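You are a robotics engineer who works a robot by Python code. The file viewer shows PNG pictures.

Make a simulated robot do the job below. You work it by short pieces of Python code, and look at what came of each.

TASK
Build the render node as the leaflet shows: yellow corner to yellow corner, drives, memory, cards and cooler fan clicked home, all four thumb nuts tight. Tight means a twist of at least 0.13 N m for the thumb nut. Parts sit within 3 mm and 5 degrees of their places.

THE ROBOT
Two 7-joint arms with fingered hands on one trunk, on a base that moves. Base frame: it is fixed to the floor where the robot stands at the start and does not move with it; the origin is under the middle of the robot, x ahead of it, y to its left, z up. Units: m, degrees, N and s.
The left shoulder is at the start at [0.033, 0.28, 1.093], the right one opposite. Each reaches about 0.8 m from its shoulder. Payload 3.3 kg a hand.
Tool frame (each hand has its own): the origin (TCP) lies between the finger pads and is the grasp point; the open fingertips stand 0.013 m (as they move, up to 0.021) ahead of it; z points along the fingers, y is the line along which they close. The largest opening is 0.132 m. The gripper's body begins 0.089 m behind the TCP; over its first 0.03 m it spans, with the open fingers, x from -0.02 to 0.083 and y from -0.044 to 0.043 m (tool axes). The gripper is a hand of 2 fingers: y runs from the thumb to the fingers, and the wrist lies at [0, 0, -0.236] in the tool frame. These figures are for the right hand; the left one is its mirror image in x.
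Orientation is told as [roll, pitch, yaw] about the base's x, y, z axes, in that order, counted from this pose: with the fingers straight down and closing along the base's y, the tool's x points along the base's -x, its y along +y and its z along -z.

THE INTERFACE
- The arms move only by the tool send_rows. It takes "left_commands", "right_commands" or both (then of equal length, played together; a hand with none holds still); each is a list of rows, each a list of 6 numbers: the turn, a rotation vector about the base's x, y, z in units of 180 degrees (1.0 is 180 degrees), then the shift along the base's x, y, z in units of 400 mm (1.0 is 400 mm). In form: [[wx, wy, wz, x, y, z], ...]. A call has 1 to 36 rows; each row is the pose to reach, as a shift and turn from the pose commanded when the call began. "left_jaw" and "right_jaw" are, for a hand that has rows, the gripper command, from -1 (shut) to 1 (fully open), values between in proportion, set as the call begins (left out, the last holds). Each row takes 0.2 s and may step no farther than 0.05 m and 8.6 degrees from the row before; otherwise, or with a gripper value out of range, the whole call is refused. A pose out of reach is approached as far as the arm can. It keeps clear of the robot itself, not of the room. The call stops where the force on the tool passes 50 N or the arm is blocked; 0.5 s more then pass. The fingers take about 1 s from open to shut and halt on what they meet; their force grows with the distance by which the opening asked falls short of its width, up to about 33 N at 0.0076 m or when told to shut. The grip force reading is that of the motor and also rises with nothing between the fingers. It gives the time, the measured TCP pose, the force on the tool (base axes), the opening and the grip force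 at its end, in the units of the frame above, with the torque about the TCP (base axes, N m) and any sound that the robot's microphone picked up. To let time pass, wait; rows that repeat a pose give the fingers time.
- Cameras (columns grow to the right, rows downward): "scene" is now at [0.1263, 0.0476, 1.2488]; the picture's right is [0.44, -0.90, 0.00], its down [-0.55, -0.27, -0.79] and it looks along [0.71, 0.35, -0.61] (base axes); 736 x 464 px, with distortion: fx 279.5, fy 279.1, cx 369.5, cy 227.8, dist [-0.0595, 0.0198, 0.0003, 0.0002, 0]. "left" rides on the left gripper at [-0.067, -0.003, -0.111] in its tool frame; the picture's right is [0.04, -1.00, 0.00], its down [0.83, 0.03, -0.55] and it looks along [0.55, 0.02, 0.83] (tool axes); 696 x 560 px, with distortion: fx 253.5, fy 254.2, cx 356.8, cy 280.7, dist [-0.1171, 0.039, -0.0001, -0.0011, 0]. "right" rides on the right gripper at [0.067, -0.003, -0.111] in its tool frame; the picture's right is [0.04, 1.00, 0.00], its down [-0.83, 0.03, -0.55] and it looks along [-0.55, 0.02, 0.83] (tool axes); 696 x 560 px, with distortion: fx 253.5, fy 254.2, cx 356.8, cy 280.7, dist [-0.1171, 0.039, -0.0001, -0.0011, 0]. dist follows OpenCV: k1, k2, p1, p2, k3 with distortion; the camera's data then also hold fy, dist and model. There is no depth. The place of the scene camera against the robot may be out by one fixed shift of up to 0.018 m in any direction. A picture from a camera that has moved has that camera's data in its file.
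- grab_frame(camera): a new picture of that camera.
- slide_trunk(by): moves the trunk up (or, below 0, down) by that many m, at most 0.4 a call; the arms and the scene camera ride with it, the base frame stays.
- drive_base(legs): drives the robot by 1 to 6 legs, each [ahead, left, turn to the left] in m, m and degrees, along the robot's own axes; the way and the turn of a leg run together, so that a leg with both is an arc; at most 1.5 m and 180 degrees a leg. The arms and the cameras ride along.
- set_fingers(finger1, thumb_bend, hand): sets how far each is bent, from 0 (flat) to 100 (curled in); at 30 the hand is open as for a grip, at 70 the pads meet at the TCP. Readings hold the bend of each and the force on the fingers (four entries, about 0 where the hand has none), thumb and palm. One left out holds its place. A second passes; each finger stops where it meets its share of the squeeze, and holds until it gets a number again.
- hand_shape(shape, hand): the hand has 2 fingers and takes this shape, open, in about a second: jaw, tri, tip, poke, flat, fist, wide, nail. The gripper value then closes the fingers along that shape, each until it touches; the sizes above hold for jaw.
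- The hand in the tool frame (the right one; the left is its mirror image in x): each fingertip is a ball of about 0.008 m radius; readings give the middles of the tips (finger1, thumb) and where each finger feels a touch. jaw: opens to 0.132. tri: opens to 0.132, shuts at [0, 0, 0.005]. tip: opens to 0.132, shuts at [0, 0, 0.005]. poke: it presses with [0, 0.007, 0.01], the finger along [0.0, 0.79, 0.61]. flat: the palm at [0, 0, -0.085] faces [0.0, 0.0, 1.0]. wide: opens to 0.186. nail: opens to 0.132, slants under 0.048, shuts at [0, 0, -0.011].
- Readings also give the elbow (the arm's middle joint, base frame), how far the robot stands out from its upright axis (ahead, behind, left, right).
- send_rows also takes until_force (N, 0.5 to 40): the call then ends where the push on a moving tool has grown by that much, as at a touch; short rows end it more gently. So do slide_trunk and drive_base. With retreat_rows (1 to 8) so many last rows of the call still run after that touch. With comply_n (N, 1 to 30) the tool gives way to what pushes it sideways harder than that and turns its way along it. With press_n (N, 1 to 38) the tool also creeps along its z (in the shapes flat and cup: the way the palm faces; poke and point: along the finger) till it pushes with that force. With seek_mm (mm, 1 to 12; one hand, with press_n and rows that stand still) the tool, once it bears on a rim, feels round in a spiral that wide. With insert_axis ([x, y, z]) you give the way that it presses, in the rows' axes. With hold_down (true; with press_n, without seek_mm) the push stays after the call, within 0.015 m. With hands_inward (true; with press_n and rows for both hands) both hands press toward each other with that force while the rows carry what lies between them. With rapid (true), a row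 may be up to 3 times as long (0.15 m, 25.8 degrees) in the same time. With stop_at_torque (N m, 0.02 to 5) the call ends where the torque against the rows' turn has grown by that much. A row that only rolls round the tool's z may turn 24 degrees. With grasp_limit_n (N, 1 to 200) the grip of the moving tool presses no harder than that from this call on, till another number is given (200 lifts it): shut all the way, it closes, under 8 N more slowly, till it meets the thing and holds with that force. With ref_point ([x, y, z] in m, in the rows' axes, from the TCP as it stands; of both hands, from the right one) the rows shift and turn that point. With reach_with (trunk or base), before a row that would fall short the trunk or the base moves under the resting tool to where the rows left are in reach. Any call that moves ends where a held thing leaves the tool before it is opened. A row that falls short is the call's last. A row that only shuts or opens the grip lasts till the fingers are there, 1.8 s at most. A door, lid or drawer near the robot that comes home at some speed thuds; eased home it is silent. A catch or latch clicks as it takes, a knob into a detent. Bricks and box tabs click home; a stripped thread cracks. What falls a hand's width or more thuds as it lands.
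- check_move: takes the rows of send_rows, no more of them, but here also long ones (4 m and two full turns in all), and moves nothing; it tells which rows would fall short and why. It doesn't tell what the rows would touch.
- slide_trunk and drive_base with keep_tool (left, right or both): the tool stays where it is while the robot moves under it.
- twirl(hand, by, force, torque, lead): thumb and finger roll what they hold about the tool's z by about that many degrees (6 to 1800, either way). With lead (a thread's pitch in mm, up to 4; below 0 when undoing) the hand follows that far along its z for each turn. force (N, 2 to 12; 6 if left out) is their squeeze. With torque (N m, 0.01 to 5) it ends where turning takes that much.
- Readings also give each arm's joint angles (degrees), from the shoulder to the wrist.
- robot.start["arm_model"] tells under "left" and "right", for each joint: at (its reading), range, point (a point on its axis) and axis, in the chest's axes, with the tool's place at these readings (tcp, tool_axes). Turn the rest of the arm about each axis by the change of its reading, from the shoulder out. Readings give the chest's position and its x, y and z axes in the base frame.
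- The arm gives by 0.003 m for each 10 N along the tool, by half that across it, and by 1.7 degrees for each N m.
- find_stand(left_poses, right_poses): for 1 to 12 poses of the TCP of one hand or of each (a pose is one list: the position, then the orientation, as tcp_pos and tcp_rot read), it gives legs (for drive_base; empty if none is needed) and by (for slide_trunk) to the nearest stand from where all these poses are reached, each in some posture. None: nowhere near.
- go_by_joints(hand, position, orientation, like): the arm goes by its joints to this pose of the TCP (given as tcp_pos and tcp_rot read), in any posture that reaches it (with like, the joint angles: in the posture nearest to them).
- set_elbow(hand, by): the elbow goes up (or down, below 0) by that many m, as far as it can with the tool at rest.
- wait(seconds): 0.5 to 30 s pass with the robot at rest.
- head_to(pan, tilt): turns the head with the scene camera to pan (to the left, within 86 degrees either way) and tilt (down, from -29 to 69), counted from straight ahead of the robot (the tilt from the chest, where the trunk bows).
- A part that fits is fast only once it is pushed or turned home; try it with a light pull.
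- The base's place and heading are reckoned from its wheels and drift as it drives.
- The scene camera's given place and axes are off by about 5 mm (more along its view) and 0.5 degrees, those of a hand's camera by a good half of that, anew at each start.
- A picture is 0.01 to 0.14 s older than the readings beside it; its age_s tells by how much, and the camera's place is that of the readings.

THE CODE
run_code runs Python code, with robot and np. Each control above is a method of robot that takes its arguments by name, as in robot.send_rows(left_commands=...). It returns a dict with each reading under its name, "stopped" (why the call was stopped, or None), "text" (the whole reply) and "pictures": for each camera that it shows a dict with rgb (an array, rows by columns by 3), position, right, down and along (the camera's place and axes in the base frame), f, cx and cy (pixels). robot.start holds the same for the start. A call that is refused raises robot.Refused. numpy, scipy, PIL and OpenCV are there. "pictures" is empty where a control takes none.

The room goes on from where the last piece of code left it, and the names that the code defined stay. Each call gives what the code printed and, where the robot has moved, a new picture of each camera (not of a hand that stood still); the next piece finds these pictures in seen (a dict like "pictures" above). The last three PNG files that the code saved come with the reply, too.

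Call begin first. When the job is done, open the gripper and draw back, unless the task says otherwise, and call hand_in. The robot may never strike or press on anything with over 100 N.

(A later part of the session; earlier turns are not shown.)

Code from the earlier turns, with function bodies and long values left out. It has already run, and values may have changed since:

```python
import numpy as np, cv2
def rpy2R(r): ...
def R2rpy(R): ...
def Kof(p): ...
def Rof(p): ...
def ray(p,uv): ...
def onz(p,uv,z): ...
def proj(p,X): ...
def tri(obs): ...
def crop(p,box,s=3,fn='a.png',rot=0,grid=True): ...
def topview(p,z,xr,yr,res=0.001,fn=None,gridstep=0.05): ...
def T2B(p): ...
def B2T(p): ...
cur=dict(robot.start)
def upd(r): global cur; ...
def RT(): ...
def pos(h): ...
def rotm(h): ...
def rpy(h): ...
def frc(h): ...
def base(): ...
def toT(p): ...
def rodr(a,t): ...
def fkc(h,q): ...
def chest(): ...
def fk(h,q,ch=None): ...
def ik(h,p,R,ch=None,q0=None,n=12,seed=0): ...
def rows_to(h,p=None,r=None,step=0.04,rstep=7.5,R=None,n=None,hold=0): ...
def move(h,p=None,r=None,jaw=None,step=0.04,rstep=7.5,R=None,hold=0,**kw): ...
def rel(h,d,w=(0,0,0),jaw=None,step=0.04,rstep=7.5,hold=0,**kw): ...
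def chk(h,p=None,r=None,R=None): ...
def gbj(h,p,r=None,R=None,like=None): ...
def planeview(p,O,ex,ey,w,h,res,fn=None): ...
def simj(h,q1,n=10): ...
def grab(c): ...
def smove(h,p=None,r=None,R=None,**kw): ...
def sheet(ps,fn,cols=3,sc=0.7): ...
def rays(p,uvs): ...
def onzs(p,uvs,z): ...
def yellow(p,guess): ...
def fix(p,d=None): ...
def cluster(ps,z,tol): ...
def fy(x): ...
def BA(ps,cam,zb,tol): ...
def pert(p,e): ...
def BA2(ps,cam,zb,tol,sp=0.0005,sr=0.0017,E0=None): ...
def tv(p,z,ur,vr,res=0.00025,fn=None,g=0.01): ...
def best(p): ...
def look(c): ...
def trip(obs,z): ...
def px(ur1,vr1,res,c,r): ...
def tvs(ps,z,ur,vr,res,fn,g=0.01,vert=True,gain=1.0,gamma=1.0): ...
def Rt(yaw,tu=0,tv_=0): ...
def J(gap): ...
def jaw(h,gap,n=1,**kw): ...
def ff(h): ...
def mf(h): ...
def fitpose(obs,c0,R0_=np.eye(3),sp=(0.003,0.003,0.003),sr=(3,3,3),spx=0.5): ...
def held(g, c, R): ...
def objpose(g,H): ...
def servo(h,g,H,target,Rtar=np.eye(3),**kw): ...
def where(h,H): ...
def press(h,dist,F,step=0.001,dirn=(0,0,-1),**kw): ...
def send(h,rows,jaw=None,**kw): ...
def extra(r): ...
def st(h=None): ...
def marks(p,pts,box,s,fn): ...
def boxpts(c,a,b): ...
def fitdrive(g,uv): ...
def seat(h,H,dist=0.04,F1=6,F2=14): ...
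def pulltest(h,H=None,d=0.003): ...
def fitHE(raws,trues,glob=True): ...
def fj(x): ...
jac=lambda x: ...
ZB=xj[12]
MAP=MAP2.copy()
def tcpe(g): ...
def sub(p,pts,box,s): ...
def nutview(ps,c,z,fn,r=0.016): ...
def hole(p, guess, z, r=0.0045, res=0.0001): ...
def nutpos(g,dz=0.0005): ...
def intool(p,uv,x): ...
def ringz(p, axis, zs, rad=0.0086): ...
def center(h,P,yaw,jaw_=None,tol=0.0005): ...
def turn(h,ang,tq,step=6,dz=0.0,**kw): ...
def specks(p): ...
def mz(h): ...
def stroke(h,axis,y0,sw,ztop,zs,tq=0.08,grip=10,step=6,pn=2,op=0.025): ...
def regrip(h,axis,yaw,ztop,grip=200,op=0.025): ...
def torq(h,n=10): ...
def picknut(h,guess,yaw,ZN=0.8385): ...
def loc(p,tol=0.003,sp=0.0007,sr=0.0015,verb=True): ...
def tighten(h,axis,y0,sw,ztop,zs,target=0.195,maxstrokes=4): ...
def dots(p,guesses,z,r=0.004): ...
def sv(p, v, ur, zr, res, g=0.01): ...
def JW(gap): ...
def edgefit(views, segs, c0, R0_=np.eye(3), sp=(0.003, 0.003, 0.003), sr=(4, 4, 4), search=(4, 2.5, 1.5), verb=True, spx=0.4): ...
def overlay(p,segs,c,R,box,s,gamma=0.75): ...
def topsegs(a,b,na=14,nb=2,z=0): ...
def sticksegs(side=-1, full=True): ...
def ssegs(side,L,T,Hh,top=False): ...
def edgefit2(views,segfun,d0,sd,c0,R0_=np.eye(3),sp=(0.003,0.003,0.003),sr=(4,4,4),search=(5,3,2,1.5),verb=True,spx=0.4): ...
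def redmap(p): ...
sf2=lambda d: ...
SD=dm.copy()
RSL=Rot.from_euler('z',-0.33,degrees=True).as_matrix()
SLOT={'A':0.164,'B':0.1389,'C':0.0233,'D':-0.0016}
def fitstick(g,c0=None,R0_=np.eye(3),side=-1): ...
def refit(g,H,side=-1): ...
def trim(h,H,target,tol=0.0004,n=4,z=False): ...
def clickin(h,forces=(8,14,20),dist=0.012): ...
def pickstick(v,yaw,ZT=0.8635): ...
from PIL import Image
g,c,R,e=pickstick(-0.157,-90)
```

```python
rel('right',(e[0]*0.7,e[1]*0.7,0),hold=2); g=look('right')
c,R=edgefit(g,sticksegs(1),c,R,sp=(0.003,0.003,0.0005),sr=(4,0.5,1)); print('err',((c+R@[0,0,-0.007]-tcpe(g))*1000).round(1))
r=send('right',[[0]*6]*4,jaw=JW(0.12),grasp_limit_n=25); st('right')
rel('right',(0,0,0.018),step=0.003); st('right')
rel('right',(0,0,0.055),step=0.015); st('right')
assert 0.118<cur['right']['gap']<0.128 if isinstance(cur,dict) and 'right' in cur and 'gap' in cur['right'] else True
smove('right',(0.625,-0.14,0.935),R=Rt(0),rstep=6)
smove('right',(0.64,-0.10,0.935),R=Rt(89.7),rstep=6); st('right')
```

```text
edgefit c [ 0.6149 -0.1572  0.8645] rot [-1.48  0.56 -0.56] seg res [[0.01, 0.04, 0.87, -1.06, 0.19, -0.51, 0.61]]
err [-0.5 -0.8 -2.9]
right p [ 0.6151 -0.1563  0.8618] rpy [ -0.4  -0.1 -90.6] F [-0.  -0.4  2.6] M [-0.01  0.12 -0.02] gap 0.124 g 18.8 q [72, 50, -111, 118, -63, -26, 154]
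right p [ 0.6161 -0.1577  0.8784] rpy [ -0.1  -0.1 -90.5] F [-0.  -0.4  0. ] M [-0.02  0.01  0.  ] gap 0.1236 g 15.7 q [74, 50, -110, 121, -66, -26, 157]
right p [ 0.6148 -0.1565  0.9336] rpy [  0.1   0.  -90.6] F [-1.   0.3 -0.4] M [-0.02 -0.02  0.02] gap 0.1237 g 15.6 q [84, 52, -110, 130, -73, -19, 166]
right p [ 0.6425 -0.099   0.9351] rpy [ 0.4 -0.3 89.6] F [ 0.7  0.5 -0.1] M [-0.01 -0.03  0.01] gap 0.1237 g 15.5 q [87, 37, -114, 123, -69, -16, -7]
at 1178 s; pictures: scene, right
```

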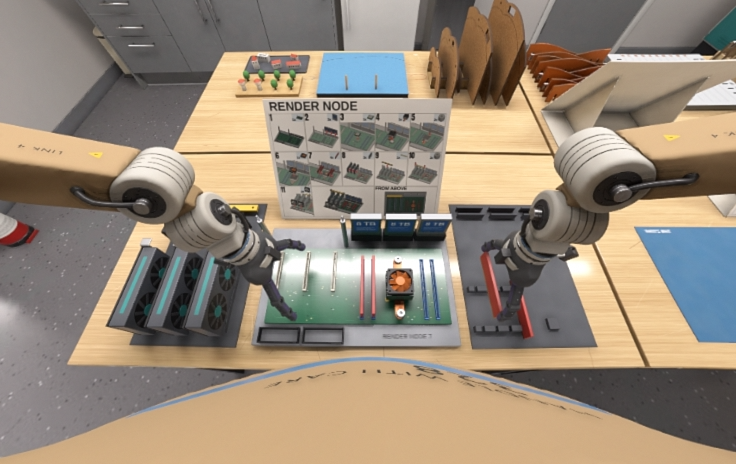

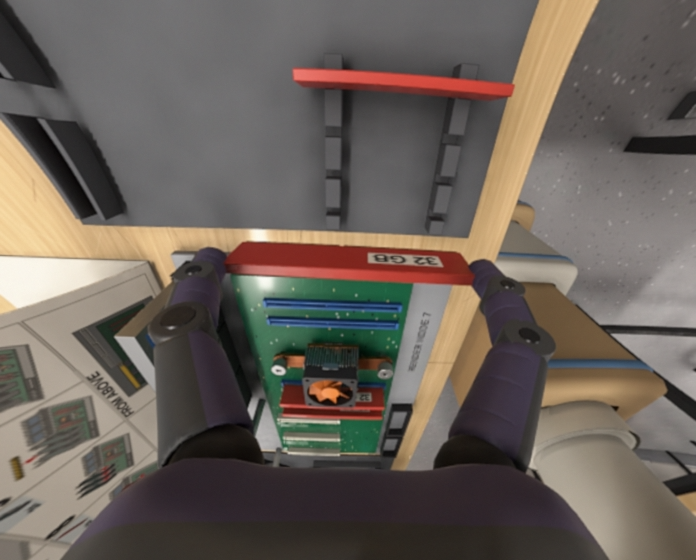

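```python
v=SLOT['C']
smove('right',(0.658,v,0.925),R=Rt(89.7),step=0.025)
smove('right',(0.658,v,0.897),R=Rt(89.7),step=0.012,hold=2); st('right'); st('left')
g=loc(look('right')); H=fitstick(g); c,R=objpose(g,H); print(c)
im=overlay(g,ssegs(-1,*SD)+ssegs(-1,*SD,True),c+R@[0,0,0.0345],R,(150,130,560,400),3)
Image.fromarray(im).save('a.png')
```

```text
right p [0.6589 0.0216 0.8954] rpy [ 0.3  0.2 90. ] F [1.2 0.  0.5] M [-0.   -0.01 -0.02] gap 0.1237 g 15.5 q [81, 11, -113, 103, -68, -14, 1]
left p [0.6549 0.2989 0.9194] rpy [ 0. 20. 90.] F [-0.1  0.7  0.1] M [0.03 0.01 0.01] gap 0.1321 g 0.0 q [86, 35, -120, 117, -42, -12, -17]
loc n=5/7 rms=0.05 [-0.24  0.47 -0.52] [ 0.06  0.05 -0.01]
fit c [0.6608 0.0225 0.8985] rot [2.46 1.61 0.33] dims [0.0657 0.0031 0.0281] res [{0: 0.2, 1: -0.0, 2: 0.0, 3: -0.0}, {0: -0.1}]
[0.6598 0.0239 0.8641]
at 1181 s; pictures: scene, right, a.png
```

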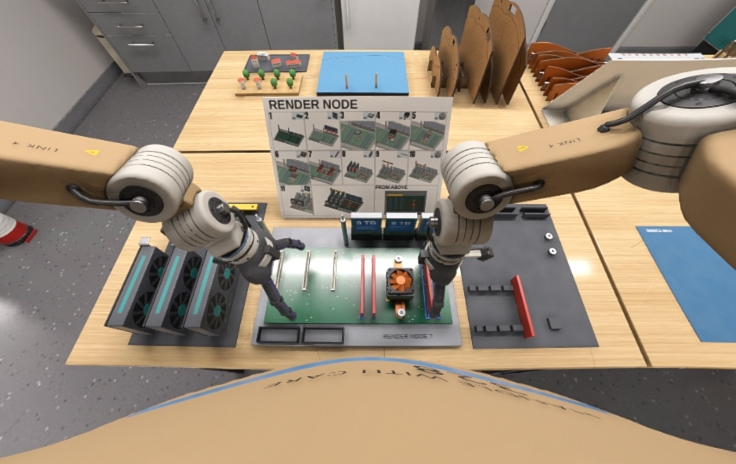

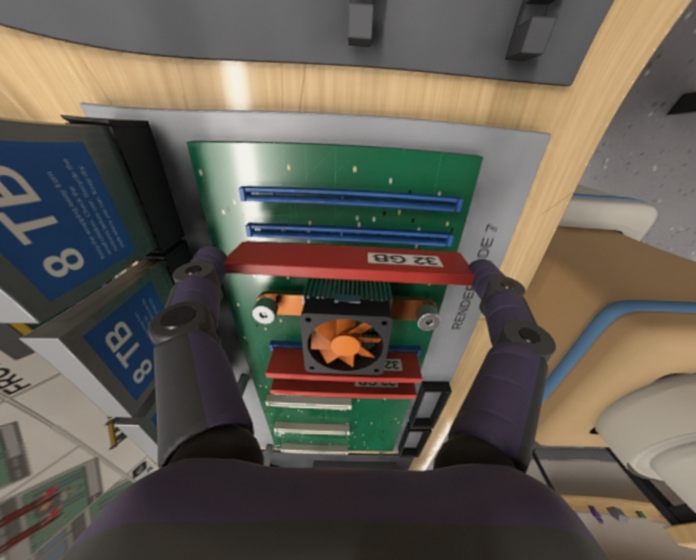

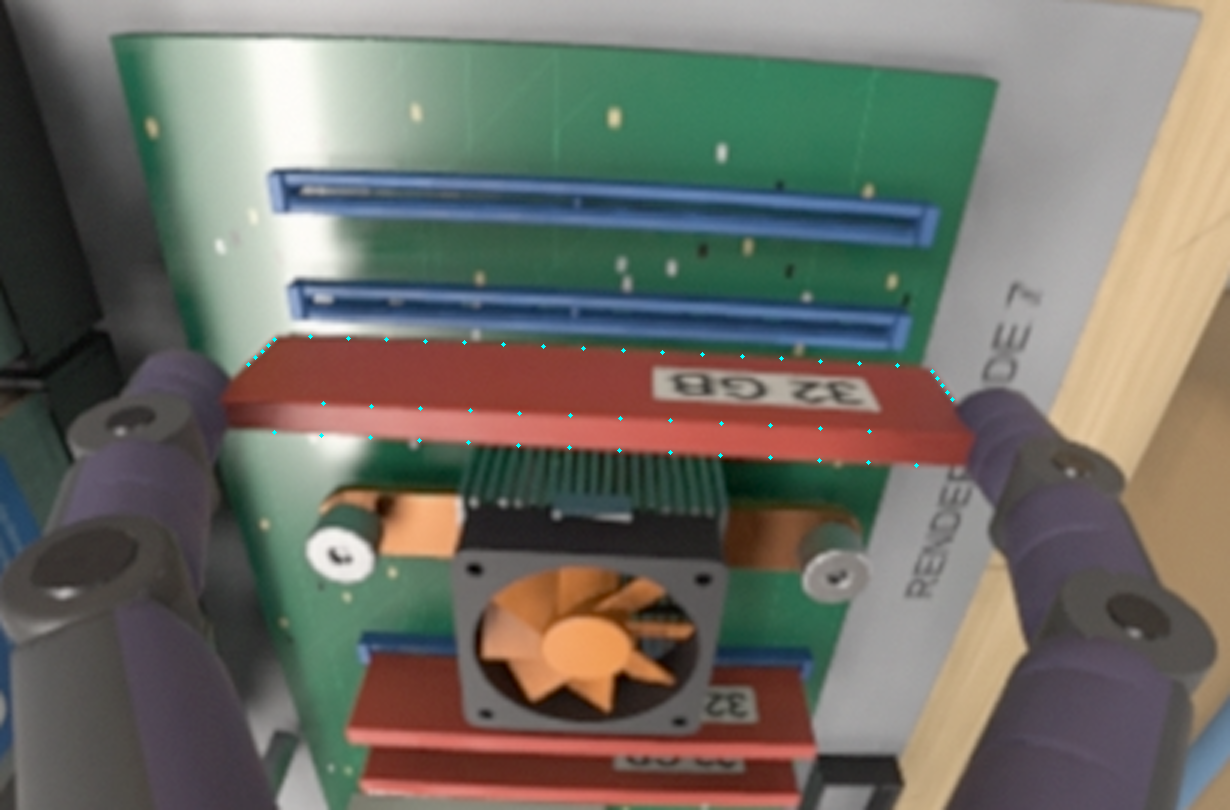

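```python
def slotsegs(L=0.0705,W=0.0045,Wi=0.0015):
    return [((-L*.8,W,0),(L*.8,W,0),14),((-L*.8,-W,0),(L*.8,-W,0),14),((-L,-W*.6,0),(-L,W*.6,0),3),((L,-W*.6,0),(L,W*.6,0),3)]
tvs([g],0.8478,(0.58,0.745),(-0.015,0.035),0.00012,'a.png',g=0.005)
print(len(MAP), MAP[(MAP[:,1]<0.04)].round(4))
```

```text
76 [[ 0.6168  0.0396]
 [ 0.6652  0.0356]
 [ 0.7391  0.0047]
 [ 0.7483  0.0116]
 [ 0.6597 -0.0183]
 [ 0.7005 -0.0179]
 [ 0.7119  0.0337]
 [ 0.5941  0.0136]]
at 1181 s; pictures: a.png
```

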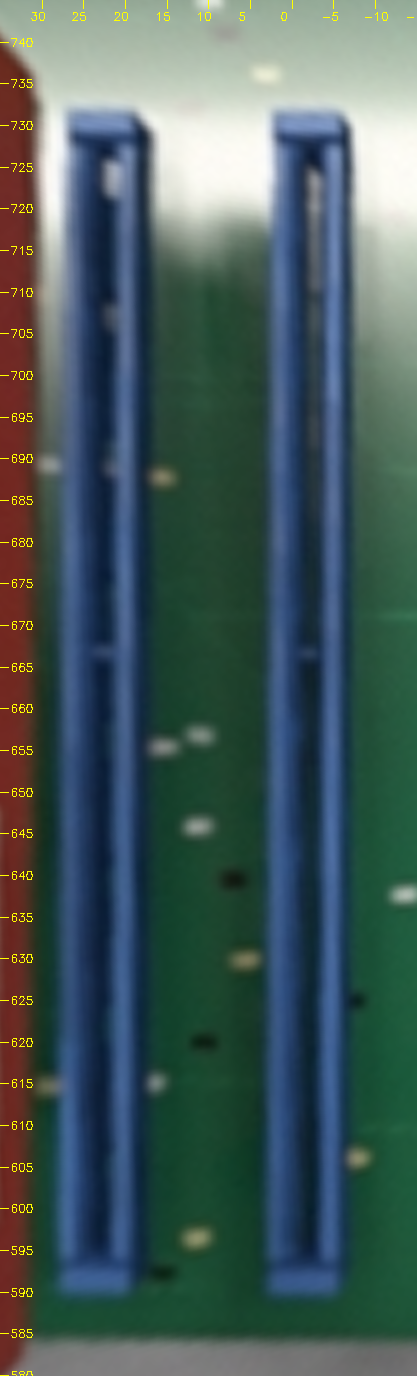

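```python
v=0.0231
servo('right',g,H,(0.6612,v,0.853),RSL,step=0.004)
g=loc(look('right')); H=refit(g,H); c,R=objpose(g,H); print(c)
servo('right',g,H,(0.6612,v,0.8505),RSL,step=0.004)
g=trim('right',H,(0.6612,v,0.85)); st('right'); g=loc(g)
c,R=objpose(g,H)
im=overlay(g,ssegs(-1,*SD)+ssegs(-1,*SD,True),c+R@[0,0,0.0345],R,(150,130,560,400),3)
Image.fromarray(im).save('a.png')
tvs([g],0.8478,(0.58,0.745),(-0.015,0.035),0.00015,'b.png',g=0.005)
```

```text
obj at [0.6598 0.0239 0.8641] rot err [-2.47 -1.61 -0.66] move [  0.5   0.5 -11.1]
loc n=5/9 rms=0.11 [-0.67  0.19  0.28] [0.01 0.07 0.01]
fit c [0.6613 0.0236 0.8886] rot [-0.04  0.04 -0.29] dims [0.0657 0.0031 0.0281] res [{0: 0.2, 1: -0.0, 2: 0.0, 3: -0.0}, {0: -0.1}]
[0.6613 0.0236 0.8541]
obj at [0.6613 0.0236 0.8541] rot err [ 0.03 -0.04 -0.04] move [-0.1 -0.5 -3.6]
trimmed to [0.6611 0.023  0.8498] [ 0.01  0.02 -0.29]
right p [0.6586 0.0214 0.8812] rpy [-1.7  2.6 89.2] F [ 0.5 -0.4 -0.4] M [-0.03  0.01 -0.04] gap 0.1237 g 15.5 q [79, 8, -114, 101, -69, -17, 3]
loc n=7/11 rms=0.07 [ 0.03 -0.02 -0.02] [0.01 0.01 0.  ]
at 1183 s; pictures: scene, right, a.png, b.png
```

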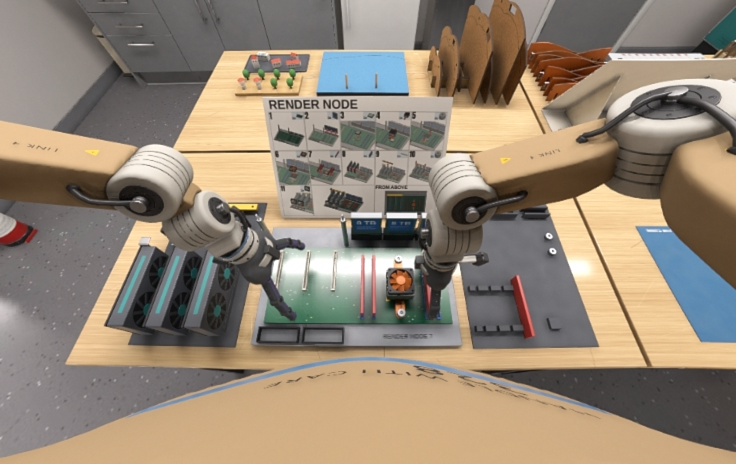

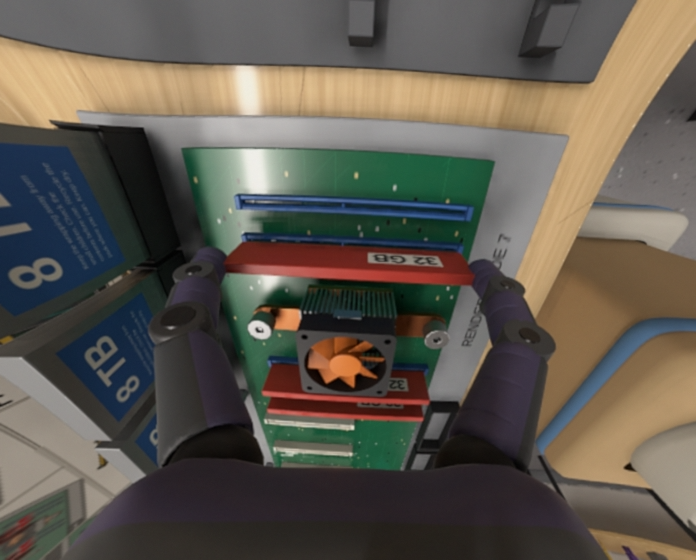

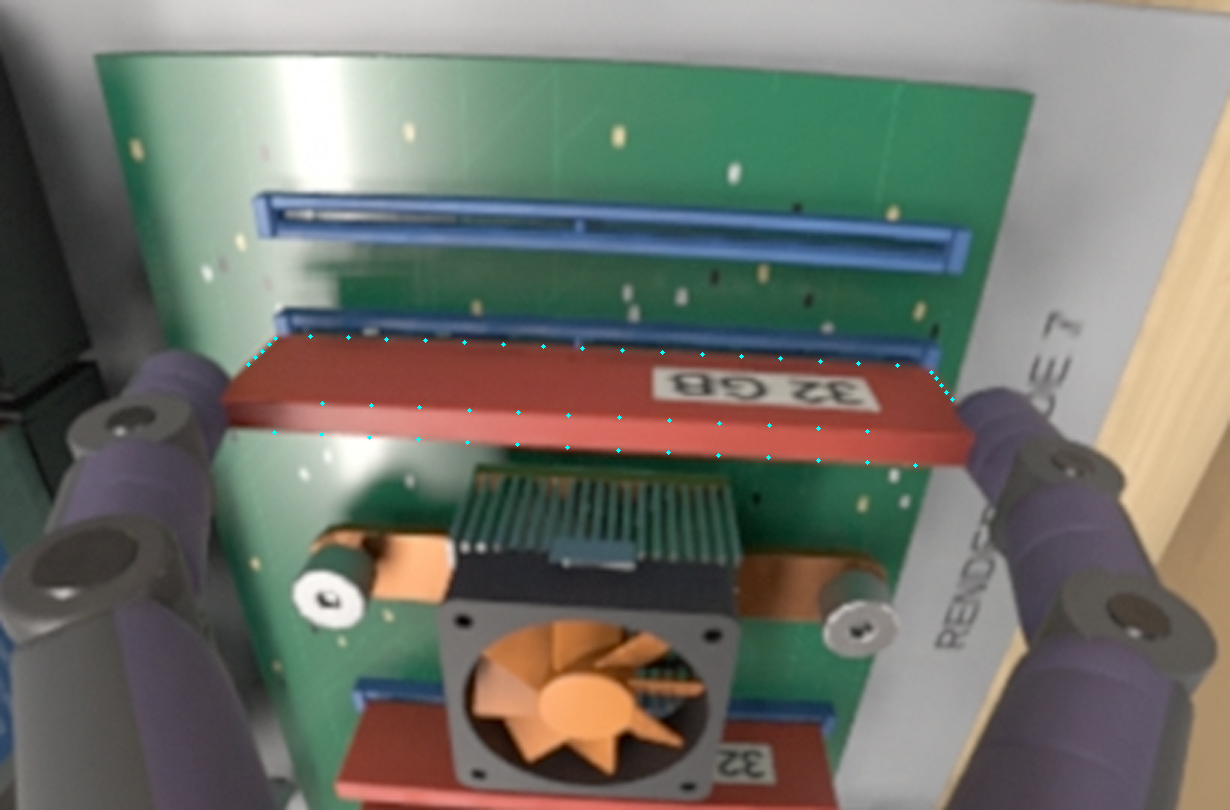

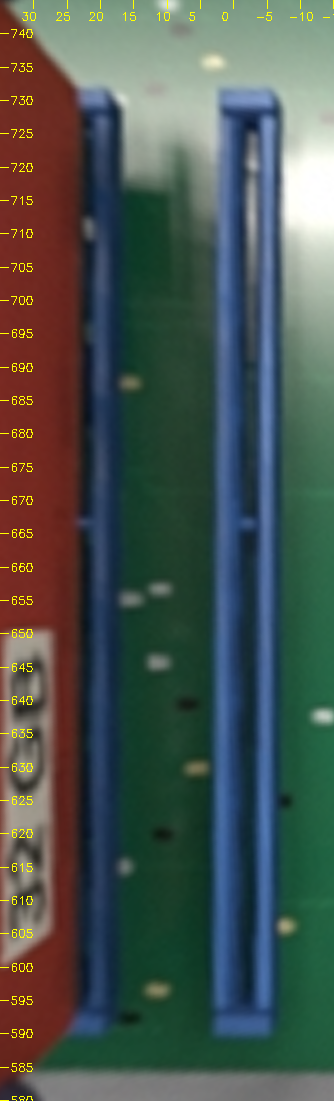

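```python
press('right',0.012,3,step=0.0006); st('right')
g=loc(look('right')); H=refit(g,H); c,R=objpose(g,H); print(c)
if c[2]<0.8442:
    ok=clickin('right'); print('click',ok); st('right'); where('right',H)
    if ok:
        rel('right',(0,0,0.002),step=0.001,hold=1); print(mf('right'))
        pulltest('right',H)
```

```text
STOPPED stopped in row 15 (right hand): the force on the tool changed by as much as was asked; the commanded pose now 
right p [0.6603 0.0232 0.8732] rpy [-1.5  2.5 88.9] F [0.3 0.1 1.1] M [-0.02  0.04  0.07] gap 0.1236 g 16.0 q [78, 8, -115, 99, -68, -18, 2]
loc n=6/9 rms=0.12 [-0.74 -0.6   0.2 ] [ 0.02  0.02 -0.09]
fit c [0.6613 0.0227 0.8772] rot [ 1.69  0.47 -0.31] dims [0.0657 0.0031 0.0281] res [{0: 0.1, 1: 0.0, 2: 0.0, 3: -0.0}, {0: 0.0}]
[0.661  0.0237 0.8428]
STOPPED stopped in row 8 (right hand): the force on the tool changed by as much as was asked; the commanded pose now l
  > heard: snap
click True
right p [0.66   0.0227 0.8732] rpy [-1.5  2.5 89. ] F [0.2 0.9 3.8] M [ 0.01 -0.03  0.13] gap 0.1236 g 15.3 q [78, 8, -115, 99, -68, -18, 2]
loc n=6/10 rms=0.13 [-0.52  0.57  0.03] [ 0.02  0.06 -0.05]
obj [0.6614 0.0244 0.8427] [ 1.72  0.42 -0.27]
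[ 0.1655  0.2827 -0.29  ]
pull [ 2.536  1.689 -6.93 ]
loc n=7/10 rms=0.08 [ 0.63 -0.27 -0.12] [ 0.02  0.06 -0.1 ]
obj [0.6609 0.0242 0.8443] [ 1.73  0.49 -0.29]
at 1191 s; pictures: scene, right
```

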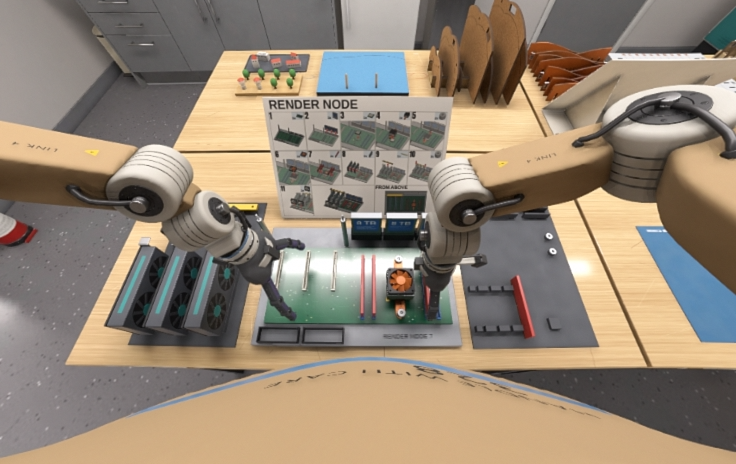

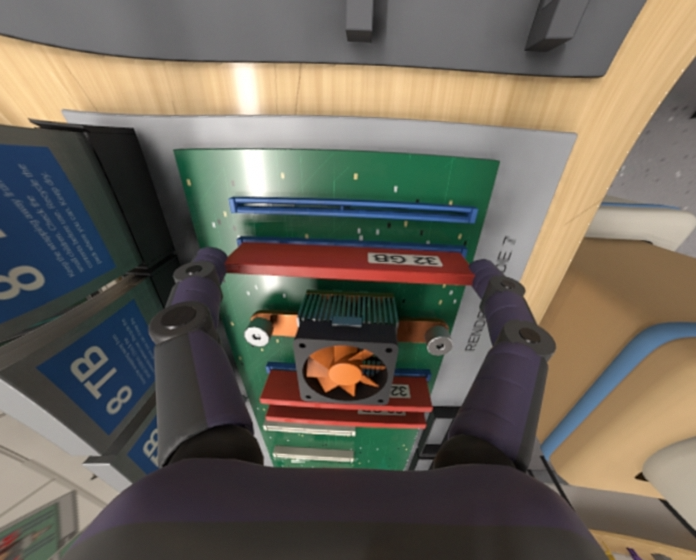

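```python
send('right',[[0]*6]*4,jaw=JW(0.15)); rel('right',(0,0,0.06),step=0.012)
g=loc(look('right')); c,R,_=edgefit2([g],lambda d:[ssegs(-1,*d)+ssegs(-1,*d,True)],SD,(1e-6,)*3,(0.6613,SLOT['C'],0.8772))
smove('right',(0.615,-0.190,0.93),R=Rt(90),step=0.035)
smove('right',(0.615,-0.190,0.895),R=Rt(90),step=0.012,hold=2)
g,c,R,e=pickstick(-0.190,90); st('right')
Image.fromarray(overlay(g,sticksegs(-1),c,R,(150,150,560,450),3)).save('a.png')
```

```text
loc n=9/12 rms=0.11 [ 0.03 -0.17  0.15] [ 0.05 -0.01  0.01]
fit c [0.659  0.0231 0.8792] rot [ 1.84 -1.77 -1.52] dims [0.0657 0.0031 0.0281] res [{0: 0.0, 1: -0.1, 2: 0.1, 3: 0.0, 4: -0.0}]
edgefit c [ 0.6142 -0.1892  0.8661] rot [-0.    0.06 -0.11] seg res [[0.05, -0.03, 0.23, -0.24]]
edgefit c [ 0.6144 -0.1893  0.8647] rot [ 1.84 -0.13 -0.28] seg res [[0.16, -0.11, 0.5, -0.12, -0.09, 0.41, -0.22]]
edgefit c [ 0.6139 -0.1899  0.865 ] rot [ 1.09  0.09 -0.06] seg res [[0.12, -0.05, 1.25, -1.44, -0.16, 0.34, -0.36]]
err [ 0.2  0.1 -3.1] -0.3847129887727476
right p [ 0.6136 -0.1892  0.8617] rpy [ 0.2 -0.4 89.7] F [ 0.6 -0.3 -0.2] M [-0.    0.02  0.01] gap 0.1481 g 0.0 q [76, 54, -122, 115, -52, -24, -34]
at 1200 s; pictures: scene, right, a.png
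```

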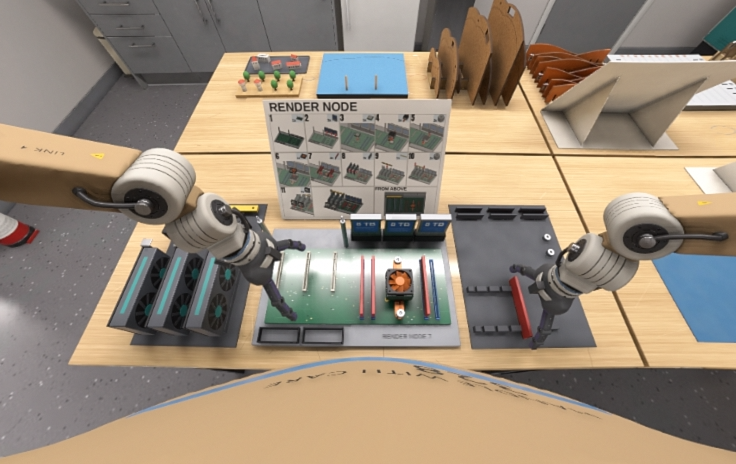

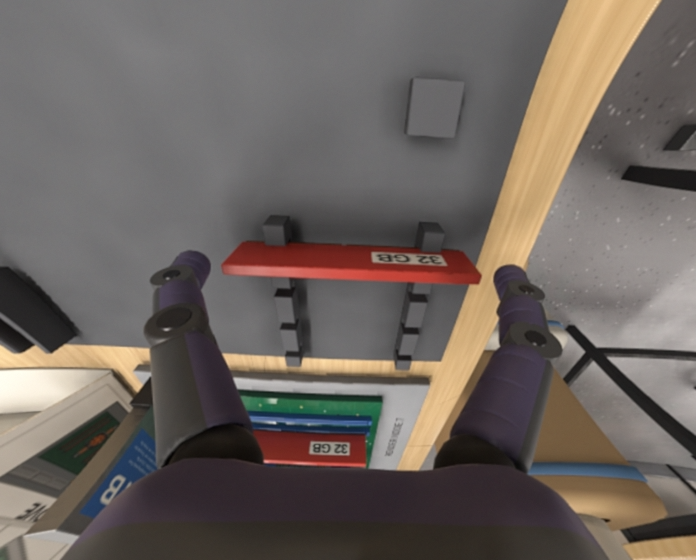

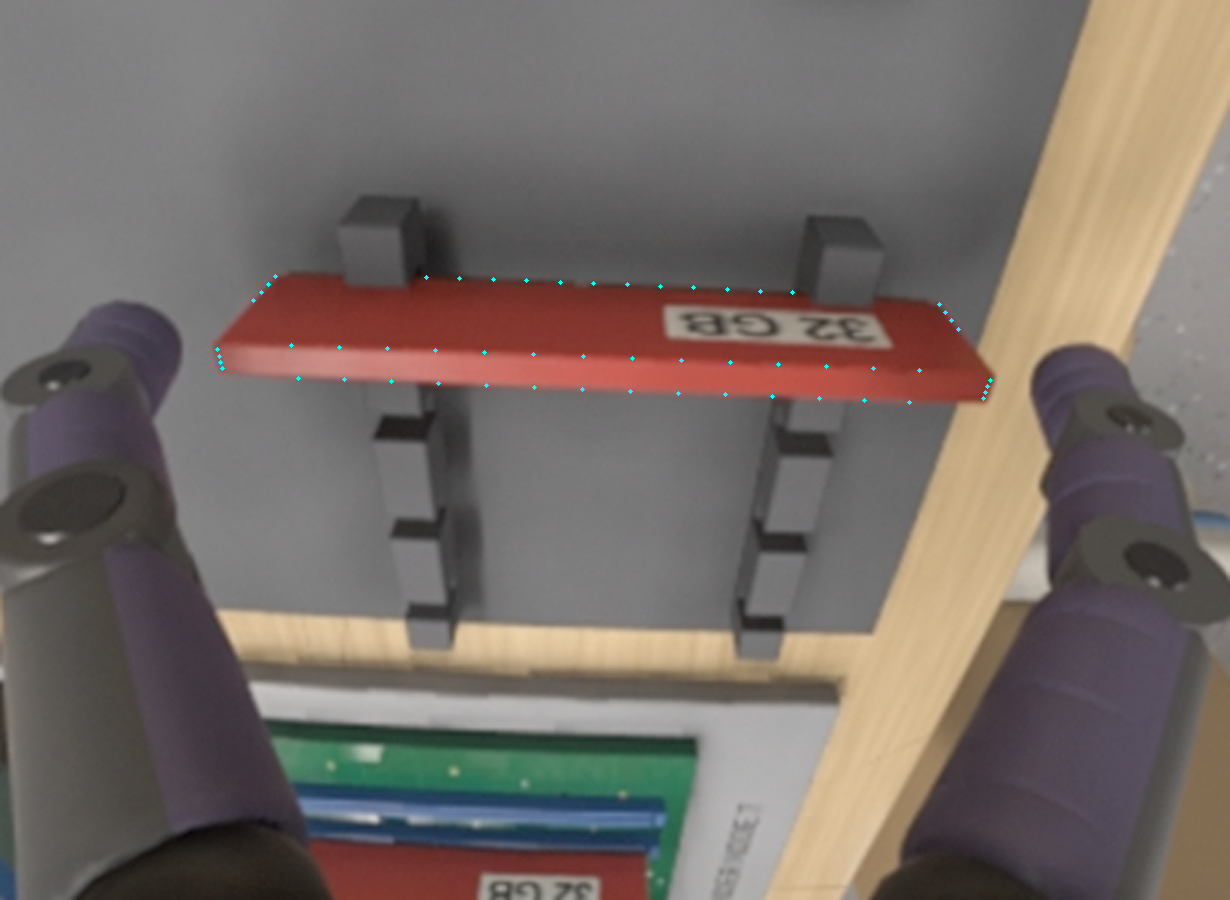

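```python
r=send('right',[[0]*6]*4,jaw=JW(0.12),grasp_limit_n=25); st('right')
rel('right',(0,0,0.018),step=0.003); st('right')
rel('right',(0,0,0.04),step=0.015); st('right')
v=SLOT['D']
smove('right',(0.658,v,0.925),R=Rt(89.7),step=0.03,hold=2)
g0=loc(look('right'))
smove('right',(0.658,v,0.897),R=Rt(89.7),step=0.012,hold=2); st('right')
g=loc(look('right')); H=fitstick(g); c,R=objpose(g,H); print(c)
im=overlay(g,ssegs(-1,*SD)+ssegs(-1,*SD,True),c+R@[0,0,0.0345],R,(150,130,560,400),3)
Image.fromarray(im).save('a.png')
tvs([g0,g],ZB,(0.58,0.765),(-0.035,0.02),0.00018,'b.png',g=0.005,vert=False)
```

```text
right p [ 0.6154 -0.1897  0.8609] rpy [-0.1 -0.4 89.6] F [ 0.1 -0.3  2.5] M [-0.03 -0.12 -0.01] gap 0.1229 g 14.0 q [76, 54, -122, 115, -52, -24, -34]
right p [ 0.6139 -0.1877  0.8799] rpy [ 0.1 -0.4 89.7] F [-1.  -0.9 -0.6] M [-0.02 -0.03  0.01] gap 0.1234 g 15.0 q [79, 55, -121, 118, -56, -23, -32]
right p [ 0.6147 -0.1895  0.9185] rpy [-0.1 -0.1 89.6] F [-0.6 -0.1 -1. ] M [ 0.01 -0.01  0.02] gap 0.1234 g 14.8 q [85, 57, -120, 124, -62, -21, -26]
loc n=6/11 rms=0.10 [-0.38  0.38  0.04] [0.02 0.08 0.03]
right p [ 0.6574 -0.0005  0.8966] rpy [ 0.   0.  89.6] F [-1.   0.7  0.1] M [-0.01  0.03 -0.01] gap 0.1234 g 14.9 q [79, 16, -113, 104, -67, -17, -2]
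loc n=5/6 rms=0.12 [-0.72 -0.47  0.46] [-0.02  0.12 -0.03]
fit c [ 0.6599 -0.0015  0.9002] rot [ 1.41  0.86 -0.34] dims [0.0657 0.0031 0.0281] res [{0: 0.0, 1: 0.0, 2: -0.1, 3: -0.0}, {0: -0.0}]
[ 0.6594 -0.0007  0.8657]
at 1209 s; pictures: scene, right, a.png, b.png
```

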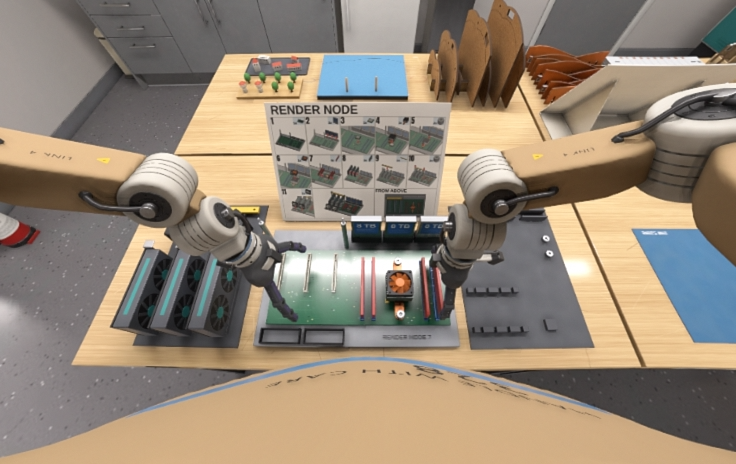

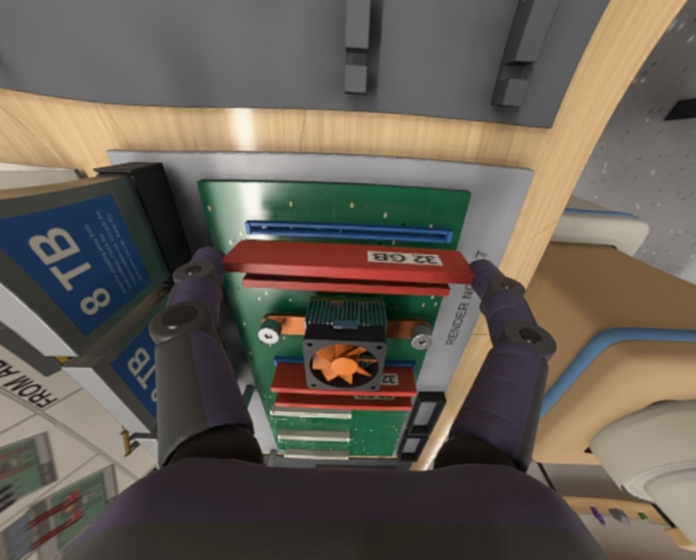

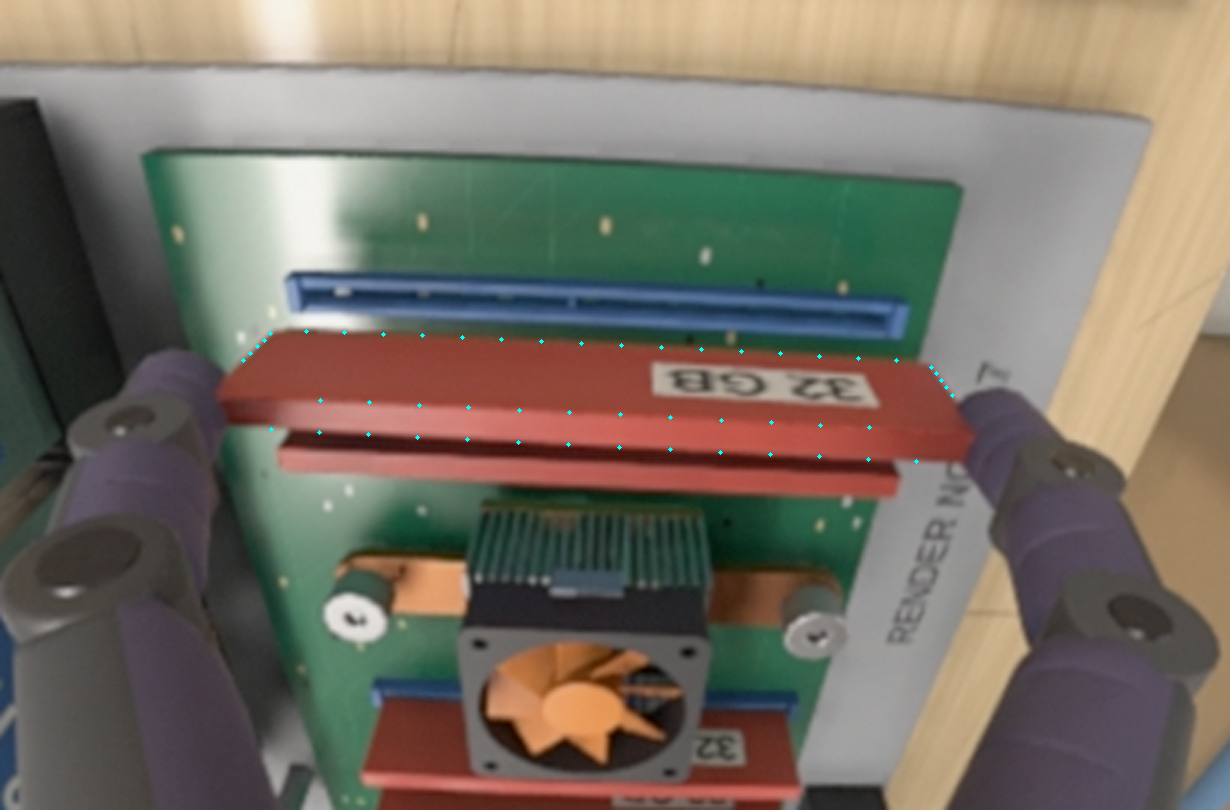

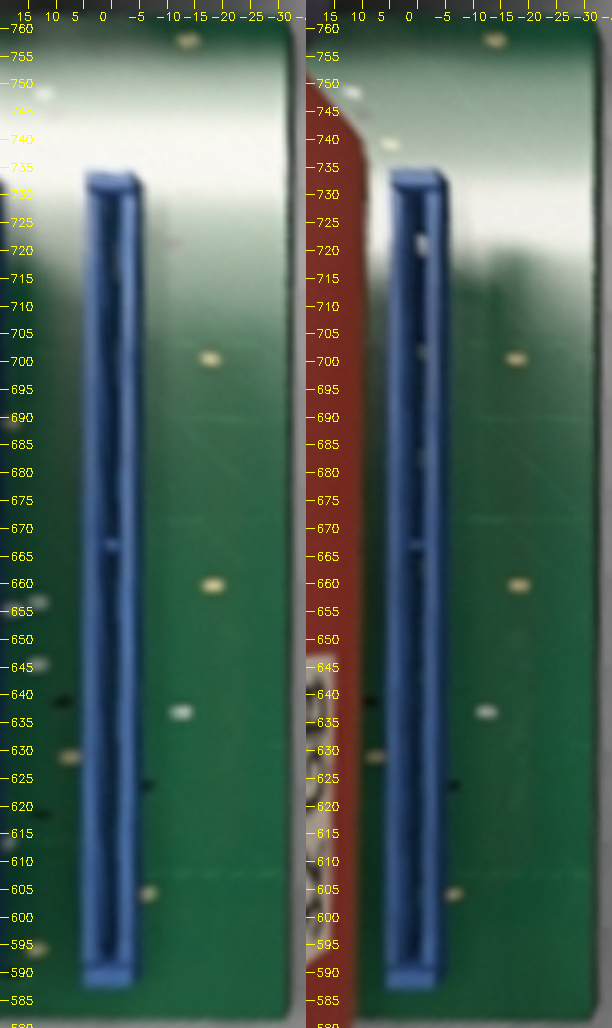

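```python
W=onzs(g0,specks(g0),ZB)[:,:2]; W1=onzs(g,specks(g),ZB)[:,:2]
new=[]
for w in np.vstack([W,W1]):
    if np.linalg.norm(MAP-w,axis=1).min()>0.002 and w[1]<0.0 and all(np.linalg.norm(w-n)>0.002 for n in new): new.append(w)
print(np.round(new,4)); 
if new: MAP=np.vstack([MAP,new])
v=-0.0017
servo('right',g,H,(0.6612,v,0.853),RSL,step=0.004)
g=loc(look('right')); H=refit(g,H); c,R=objpose(g,H); print(c)
servo('right',g,H,(0.6612,v,0.8505),RSL,step=0.004)
g=trim('right',H,(0.6612,v,0.85)); st('right'); g=loc(g)
c,R=objpose(g,H)
im=overlay(g,ssegs(-1,*SD)+ssegs(-1,*SD,True),c+R@[0,0,0.0345],R,(150,130,560,400),3)
Image.fromarray(im).save('a.png')
tvs([g],0.8478,(0.58,0.745),(-0.02,0.02),0.00015,'b.png',g=0.005)
```

```text
[[ 0.6369 -0.0126]]
obj at [ 0.6594 -0.0007  0.8657] rot err [-1.41 -0.86  0.01] move [  1.4  -0.3 -12.8]
loc n=5/5 rms=0.11 [-0.36 -0.56 -0.39] [-0.07  0.04  0.01]
fit c [ 0.6619 -0.0017  0.8878] rot [ 0.39  0.25 -0.43] dims [0.0657 0.0031 0.0281] res [{0: -0.0, 1: -0.0, 2: 0.0, 3: 0.0}, {0: 0.0}]
[ 0.6617 -0.0015  0.8533]
obj at [ 0.6617 -0.0015  0.8533] rot err [-0.39 -0.25  0.1 ] move [-0.6 -0.  -2.8]
trimmed to [ 0.6609 -0.0017  0.8507] [-0.07 -0.24 -0.42]
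right p [ 0.6587 -0.0028  0.8816] rpy [-1.1  1.7 89.5] F [ 0.5 -1.  -0.7] M [-0.02 -0.05  0.02] gap 0.1234 g 14.8 q [77, 14, -114, 101, -67, -19, -2]
loc n=6/6 rms=0.13 [0.09 0.04 0.03] [-0.01  0.03 -0.  ]
at 1211 s; pictures: scene, right, a.png, b.png
```

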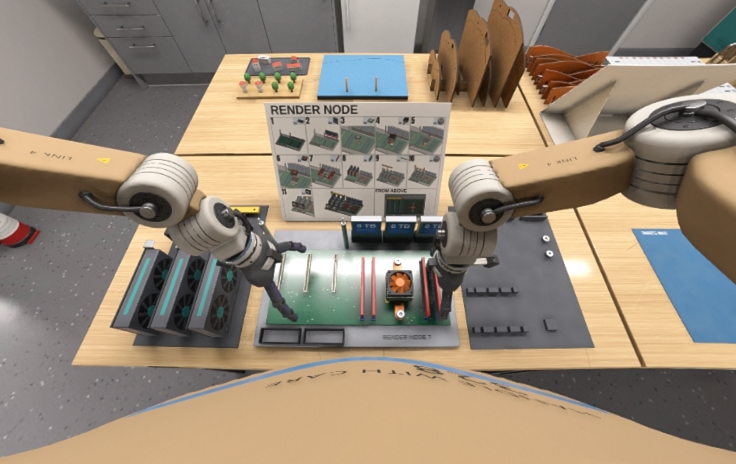

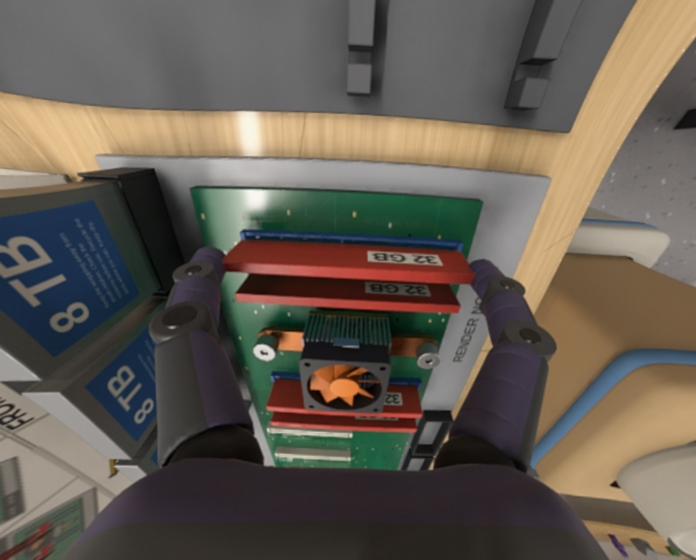

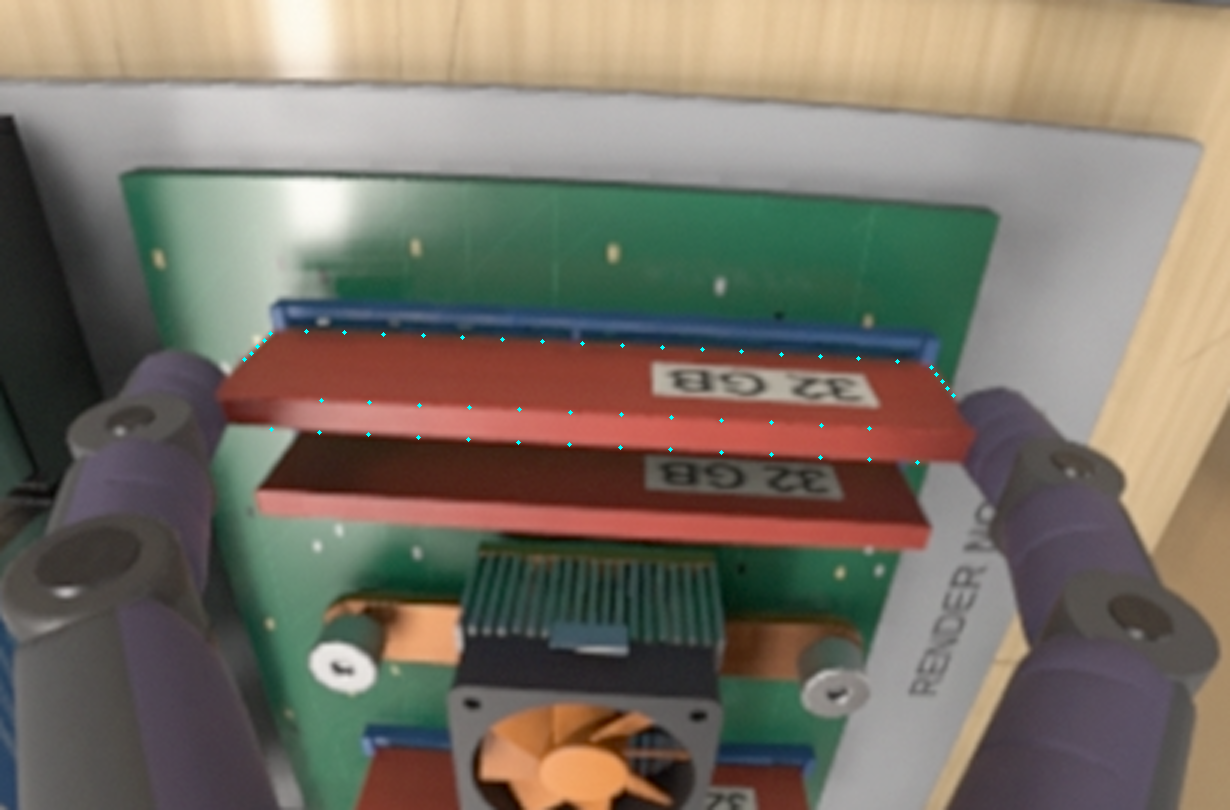

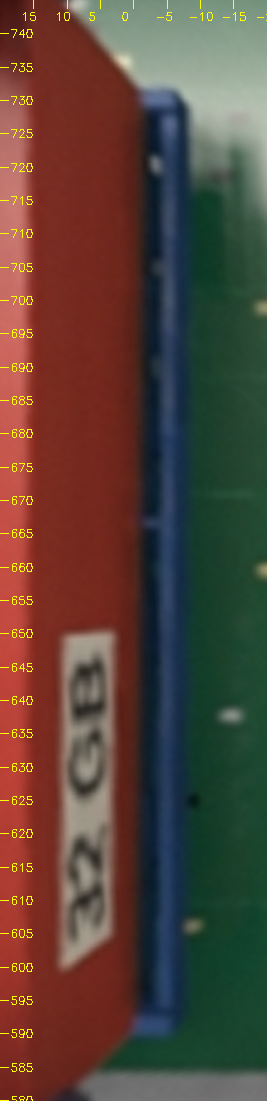

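```python
press('right',0.012,3,step=0.0006); st('right')
g=loc(look('right')); H=refit(g,H); c,R=objpose(g,H); print(c)
if c[2]<0.8442:
    ok=clickin('right'); print('click',ok); st('right'); where('right',H)
    if ok:
        rel('right',(0,0,0.002),step=0.001,hold=1); print(mf('right'))
        pulltest('right',H)
```

```text
STOPPED stopped in row 16 (right hand): the force on the tool changed by as much as was asked; the commanded pose now 
right p [ 0.6599 -0.002   0.8736] rpy [-1.   1.8 89.7] F [-0.7  0.1  0.6] M [ 0.02 -0.07  0.03] gap 0.1224 g 13.6 q [76, 13, -115, 100, -66, -20, -4]
loc n=5/6 rms=0.15 [-0.84 -0.42  0.38] [-0.03  0.06 -0.11]
fit c [ 0.661  -0.0026  0.8779] rot [ 0.9  -0.29 -0.34] dims [0.0657 0.0031 0.0281] res [{0: 0.1, 1: -0.0, 2: 0.0, 3: -0.1}, {0: -0.1}]
[ 0.6611 -0.0021  0.8434]
STOPPED stopped in row 7 (right hand): the force on the tool changed by as much as was asked; the commanded pose now l
  > heard: snap
click True
right p [ 0.6591 -0.002   0.8752] rpy [-1.   1.8 89.7] F [-1.5  0.5  3.3] M [ 0.04 -0.09  0.02] gap 0.1227 g 12.2 q [76, 13, -115, 100, -66, -20, -4]
loc n=7/8 rms=0.11 [ 0.23  0.14 -0.76] [ 0.08  0.03 -0.07]
obj [ 0.661  -0.0012  0.8431] [ 1.   -0.29 -0.36]
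[ 0.2977 -0.0547 -0.65  ]
pull [-1.3889  2.5858 -7.37  ]
loc n=6/7 rms=0.12 [-0.36 -0.02  0.06] [ 0.03  0.06 -0.1 ]
obj [ 0.6606 -0.0015  0.8449] [ 0.93 -0.32 -0.39]
at 1219 s; pictures: scene, right
```

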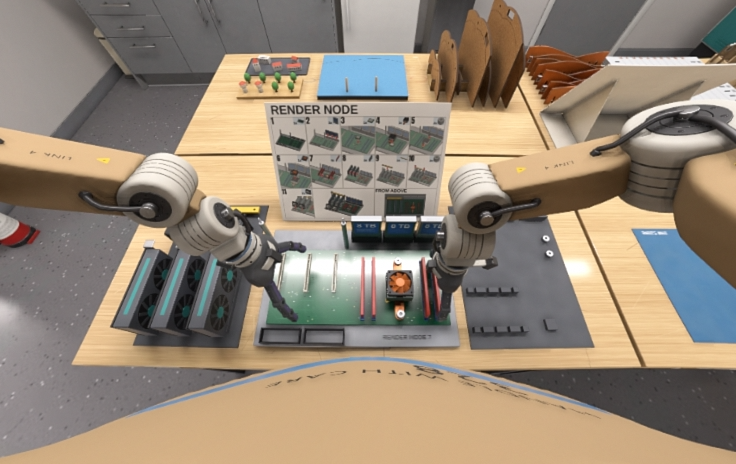

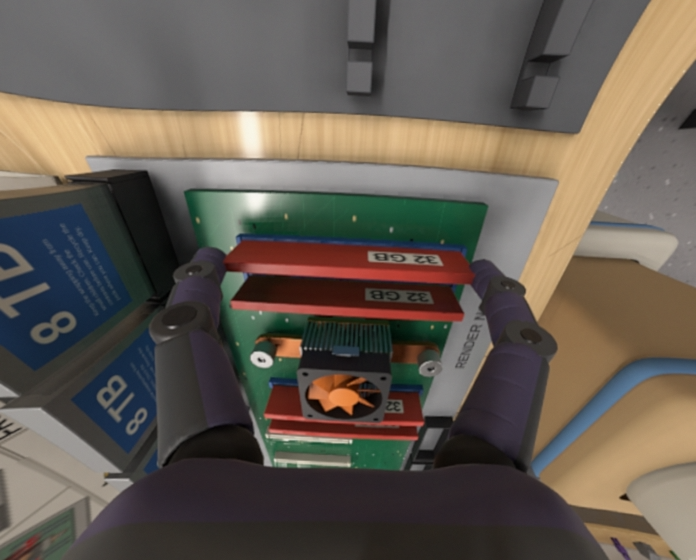

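```python
send('right',[[0]*6]*4,jaw=JW(0.15)); rel('right',(0,0,0.07),step=0.012,hold=1)
gm=loc(look('right')); crop(gm,(200,150,520,420),3,'a.png')
smove('right',(0.64,-0.10,0.98),R=Rt(90),step=0.03)
smove('left',(0.65,0.31,1.03),R=Rt(90,-10),step=0.025); st('left')
smove('left',(0.65,0.47,1.03),R=Rt(90),step=0.03,hold=2); st('left')
V=[look('left')]
```

```text
loc n=8/8 rms=0.08 [-0.96  0.05 -0.25] [ 0.06  0.02 -0.08]
left p [0.6493 0.3092 1.0293] rpy [-0.1  9.8 89.9] F [0.1 0.5 0.3] M [-0.01  0.   -0.03] gap 0.1321 g 0.0 q [104, 29, -114, 129, -59, -2, 7]
left p [0.6501 0.47   1.0315] rpy [ 0.3  0.4 89.9] F [ 0.2  0.9 -0.1] M [-0.01  0.03  0.02] gap 0.1321 g 0.0 q [111, 52, -123, 131, -69, 0, -15]
at 1227 s; pictures: scene, right, left, a.png
```

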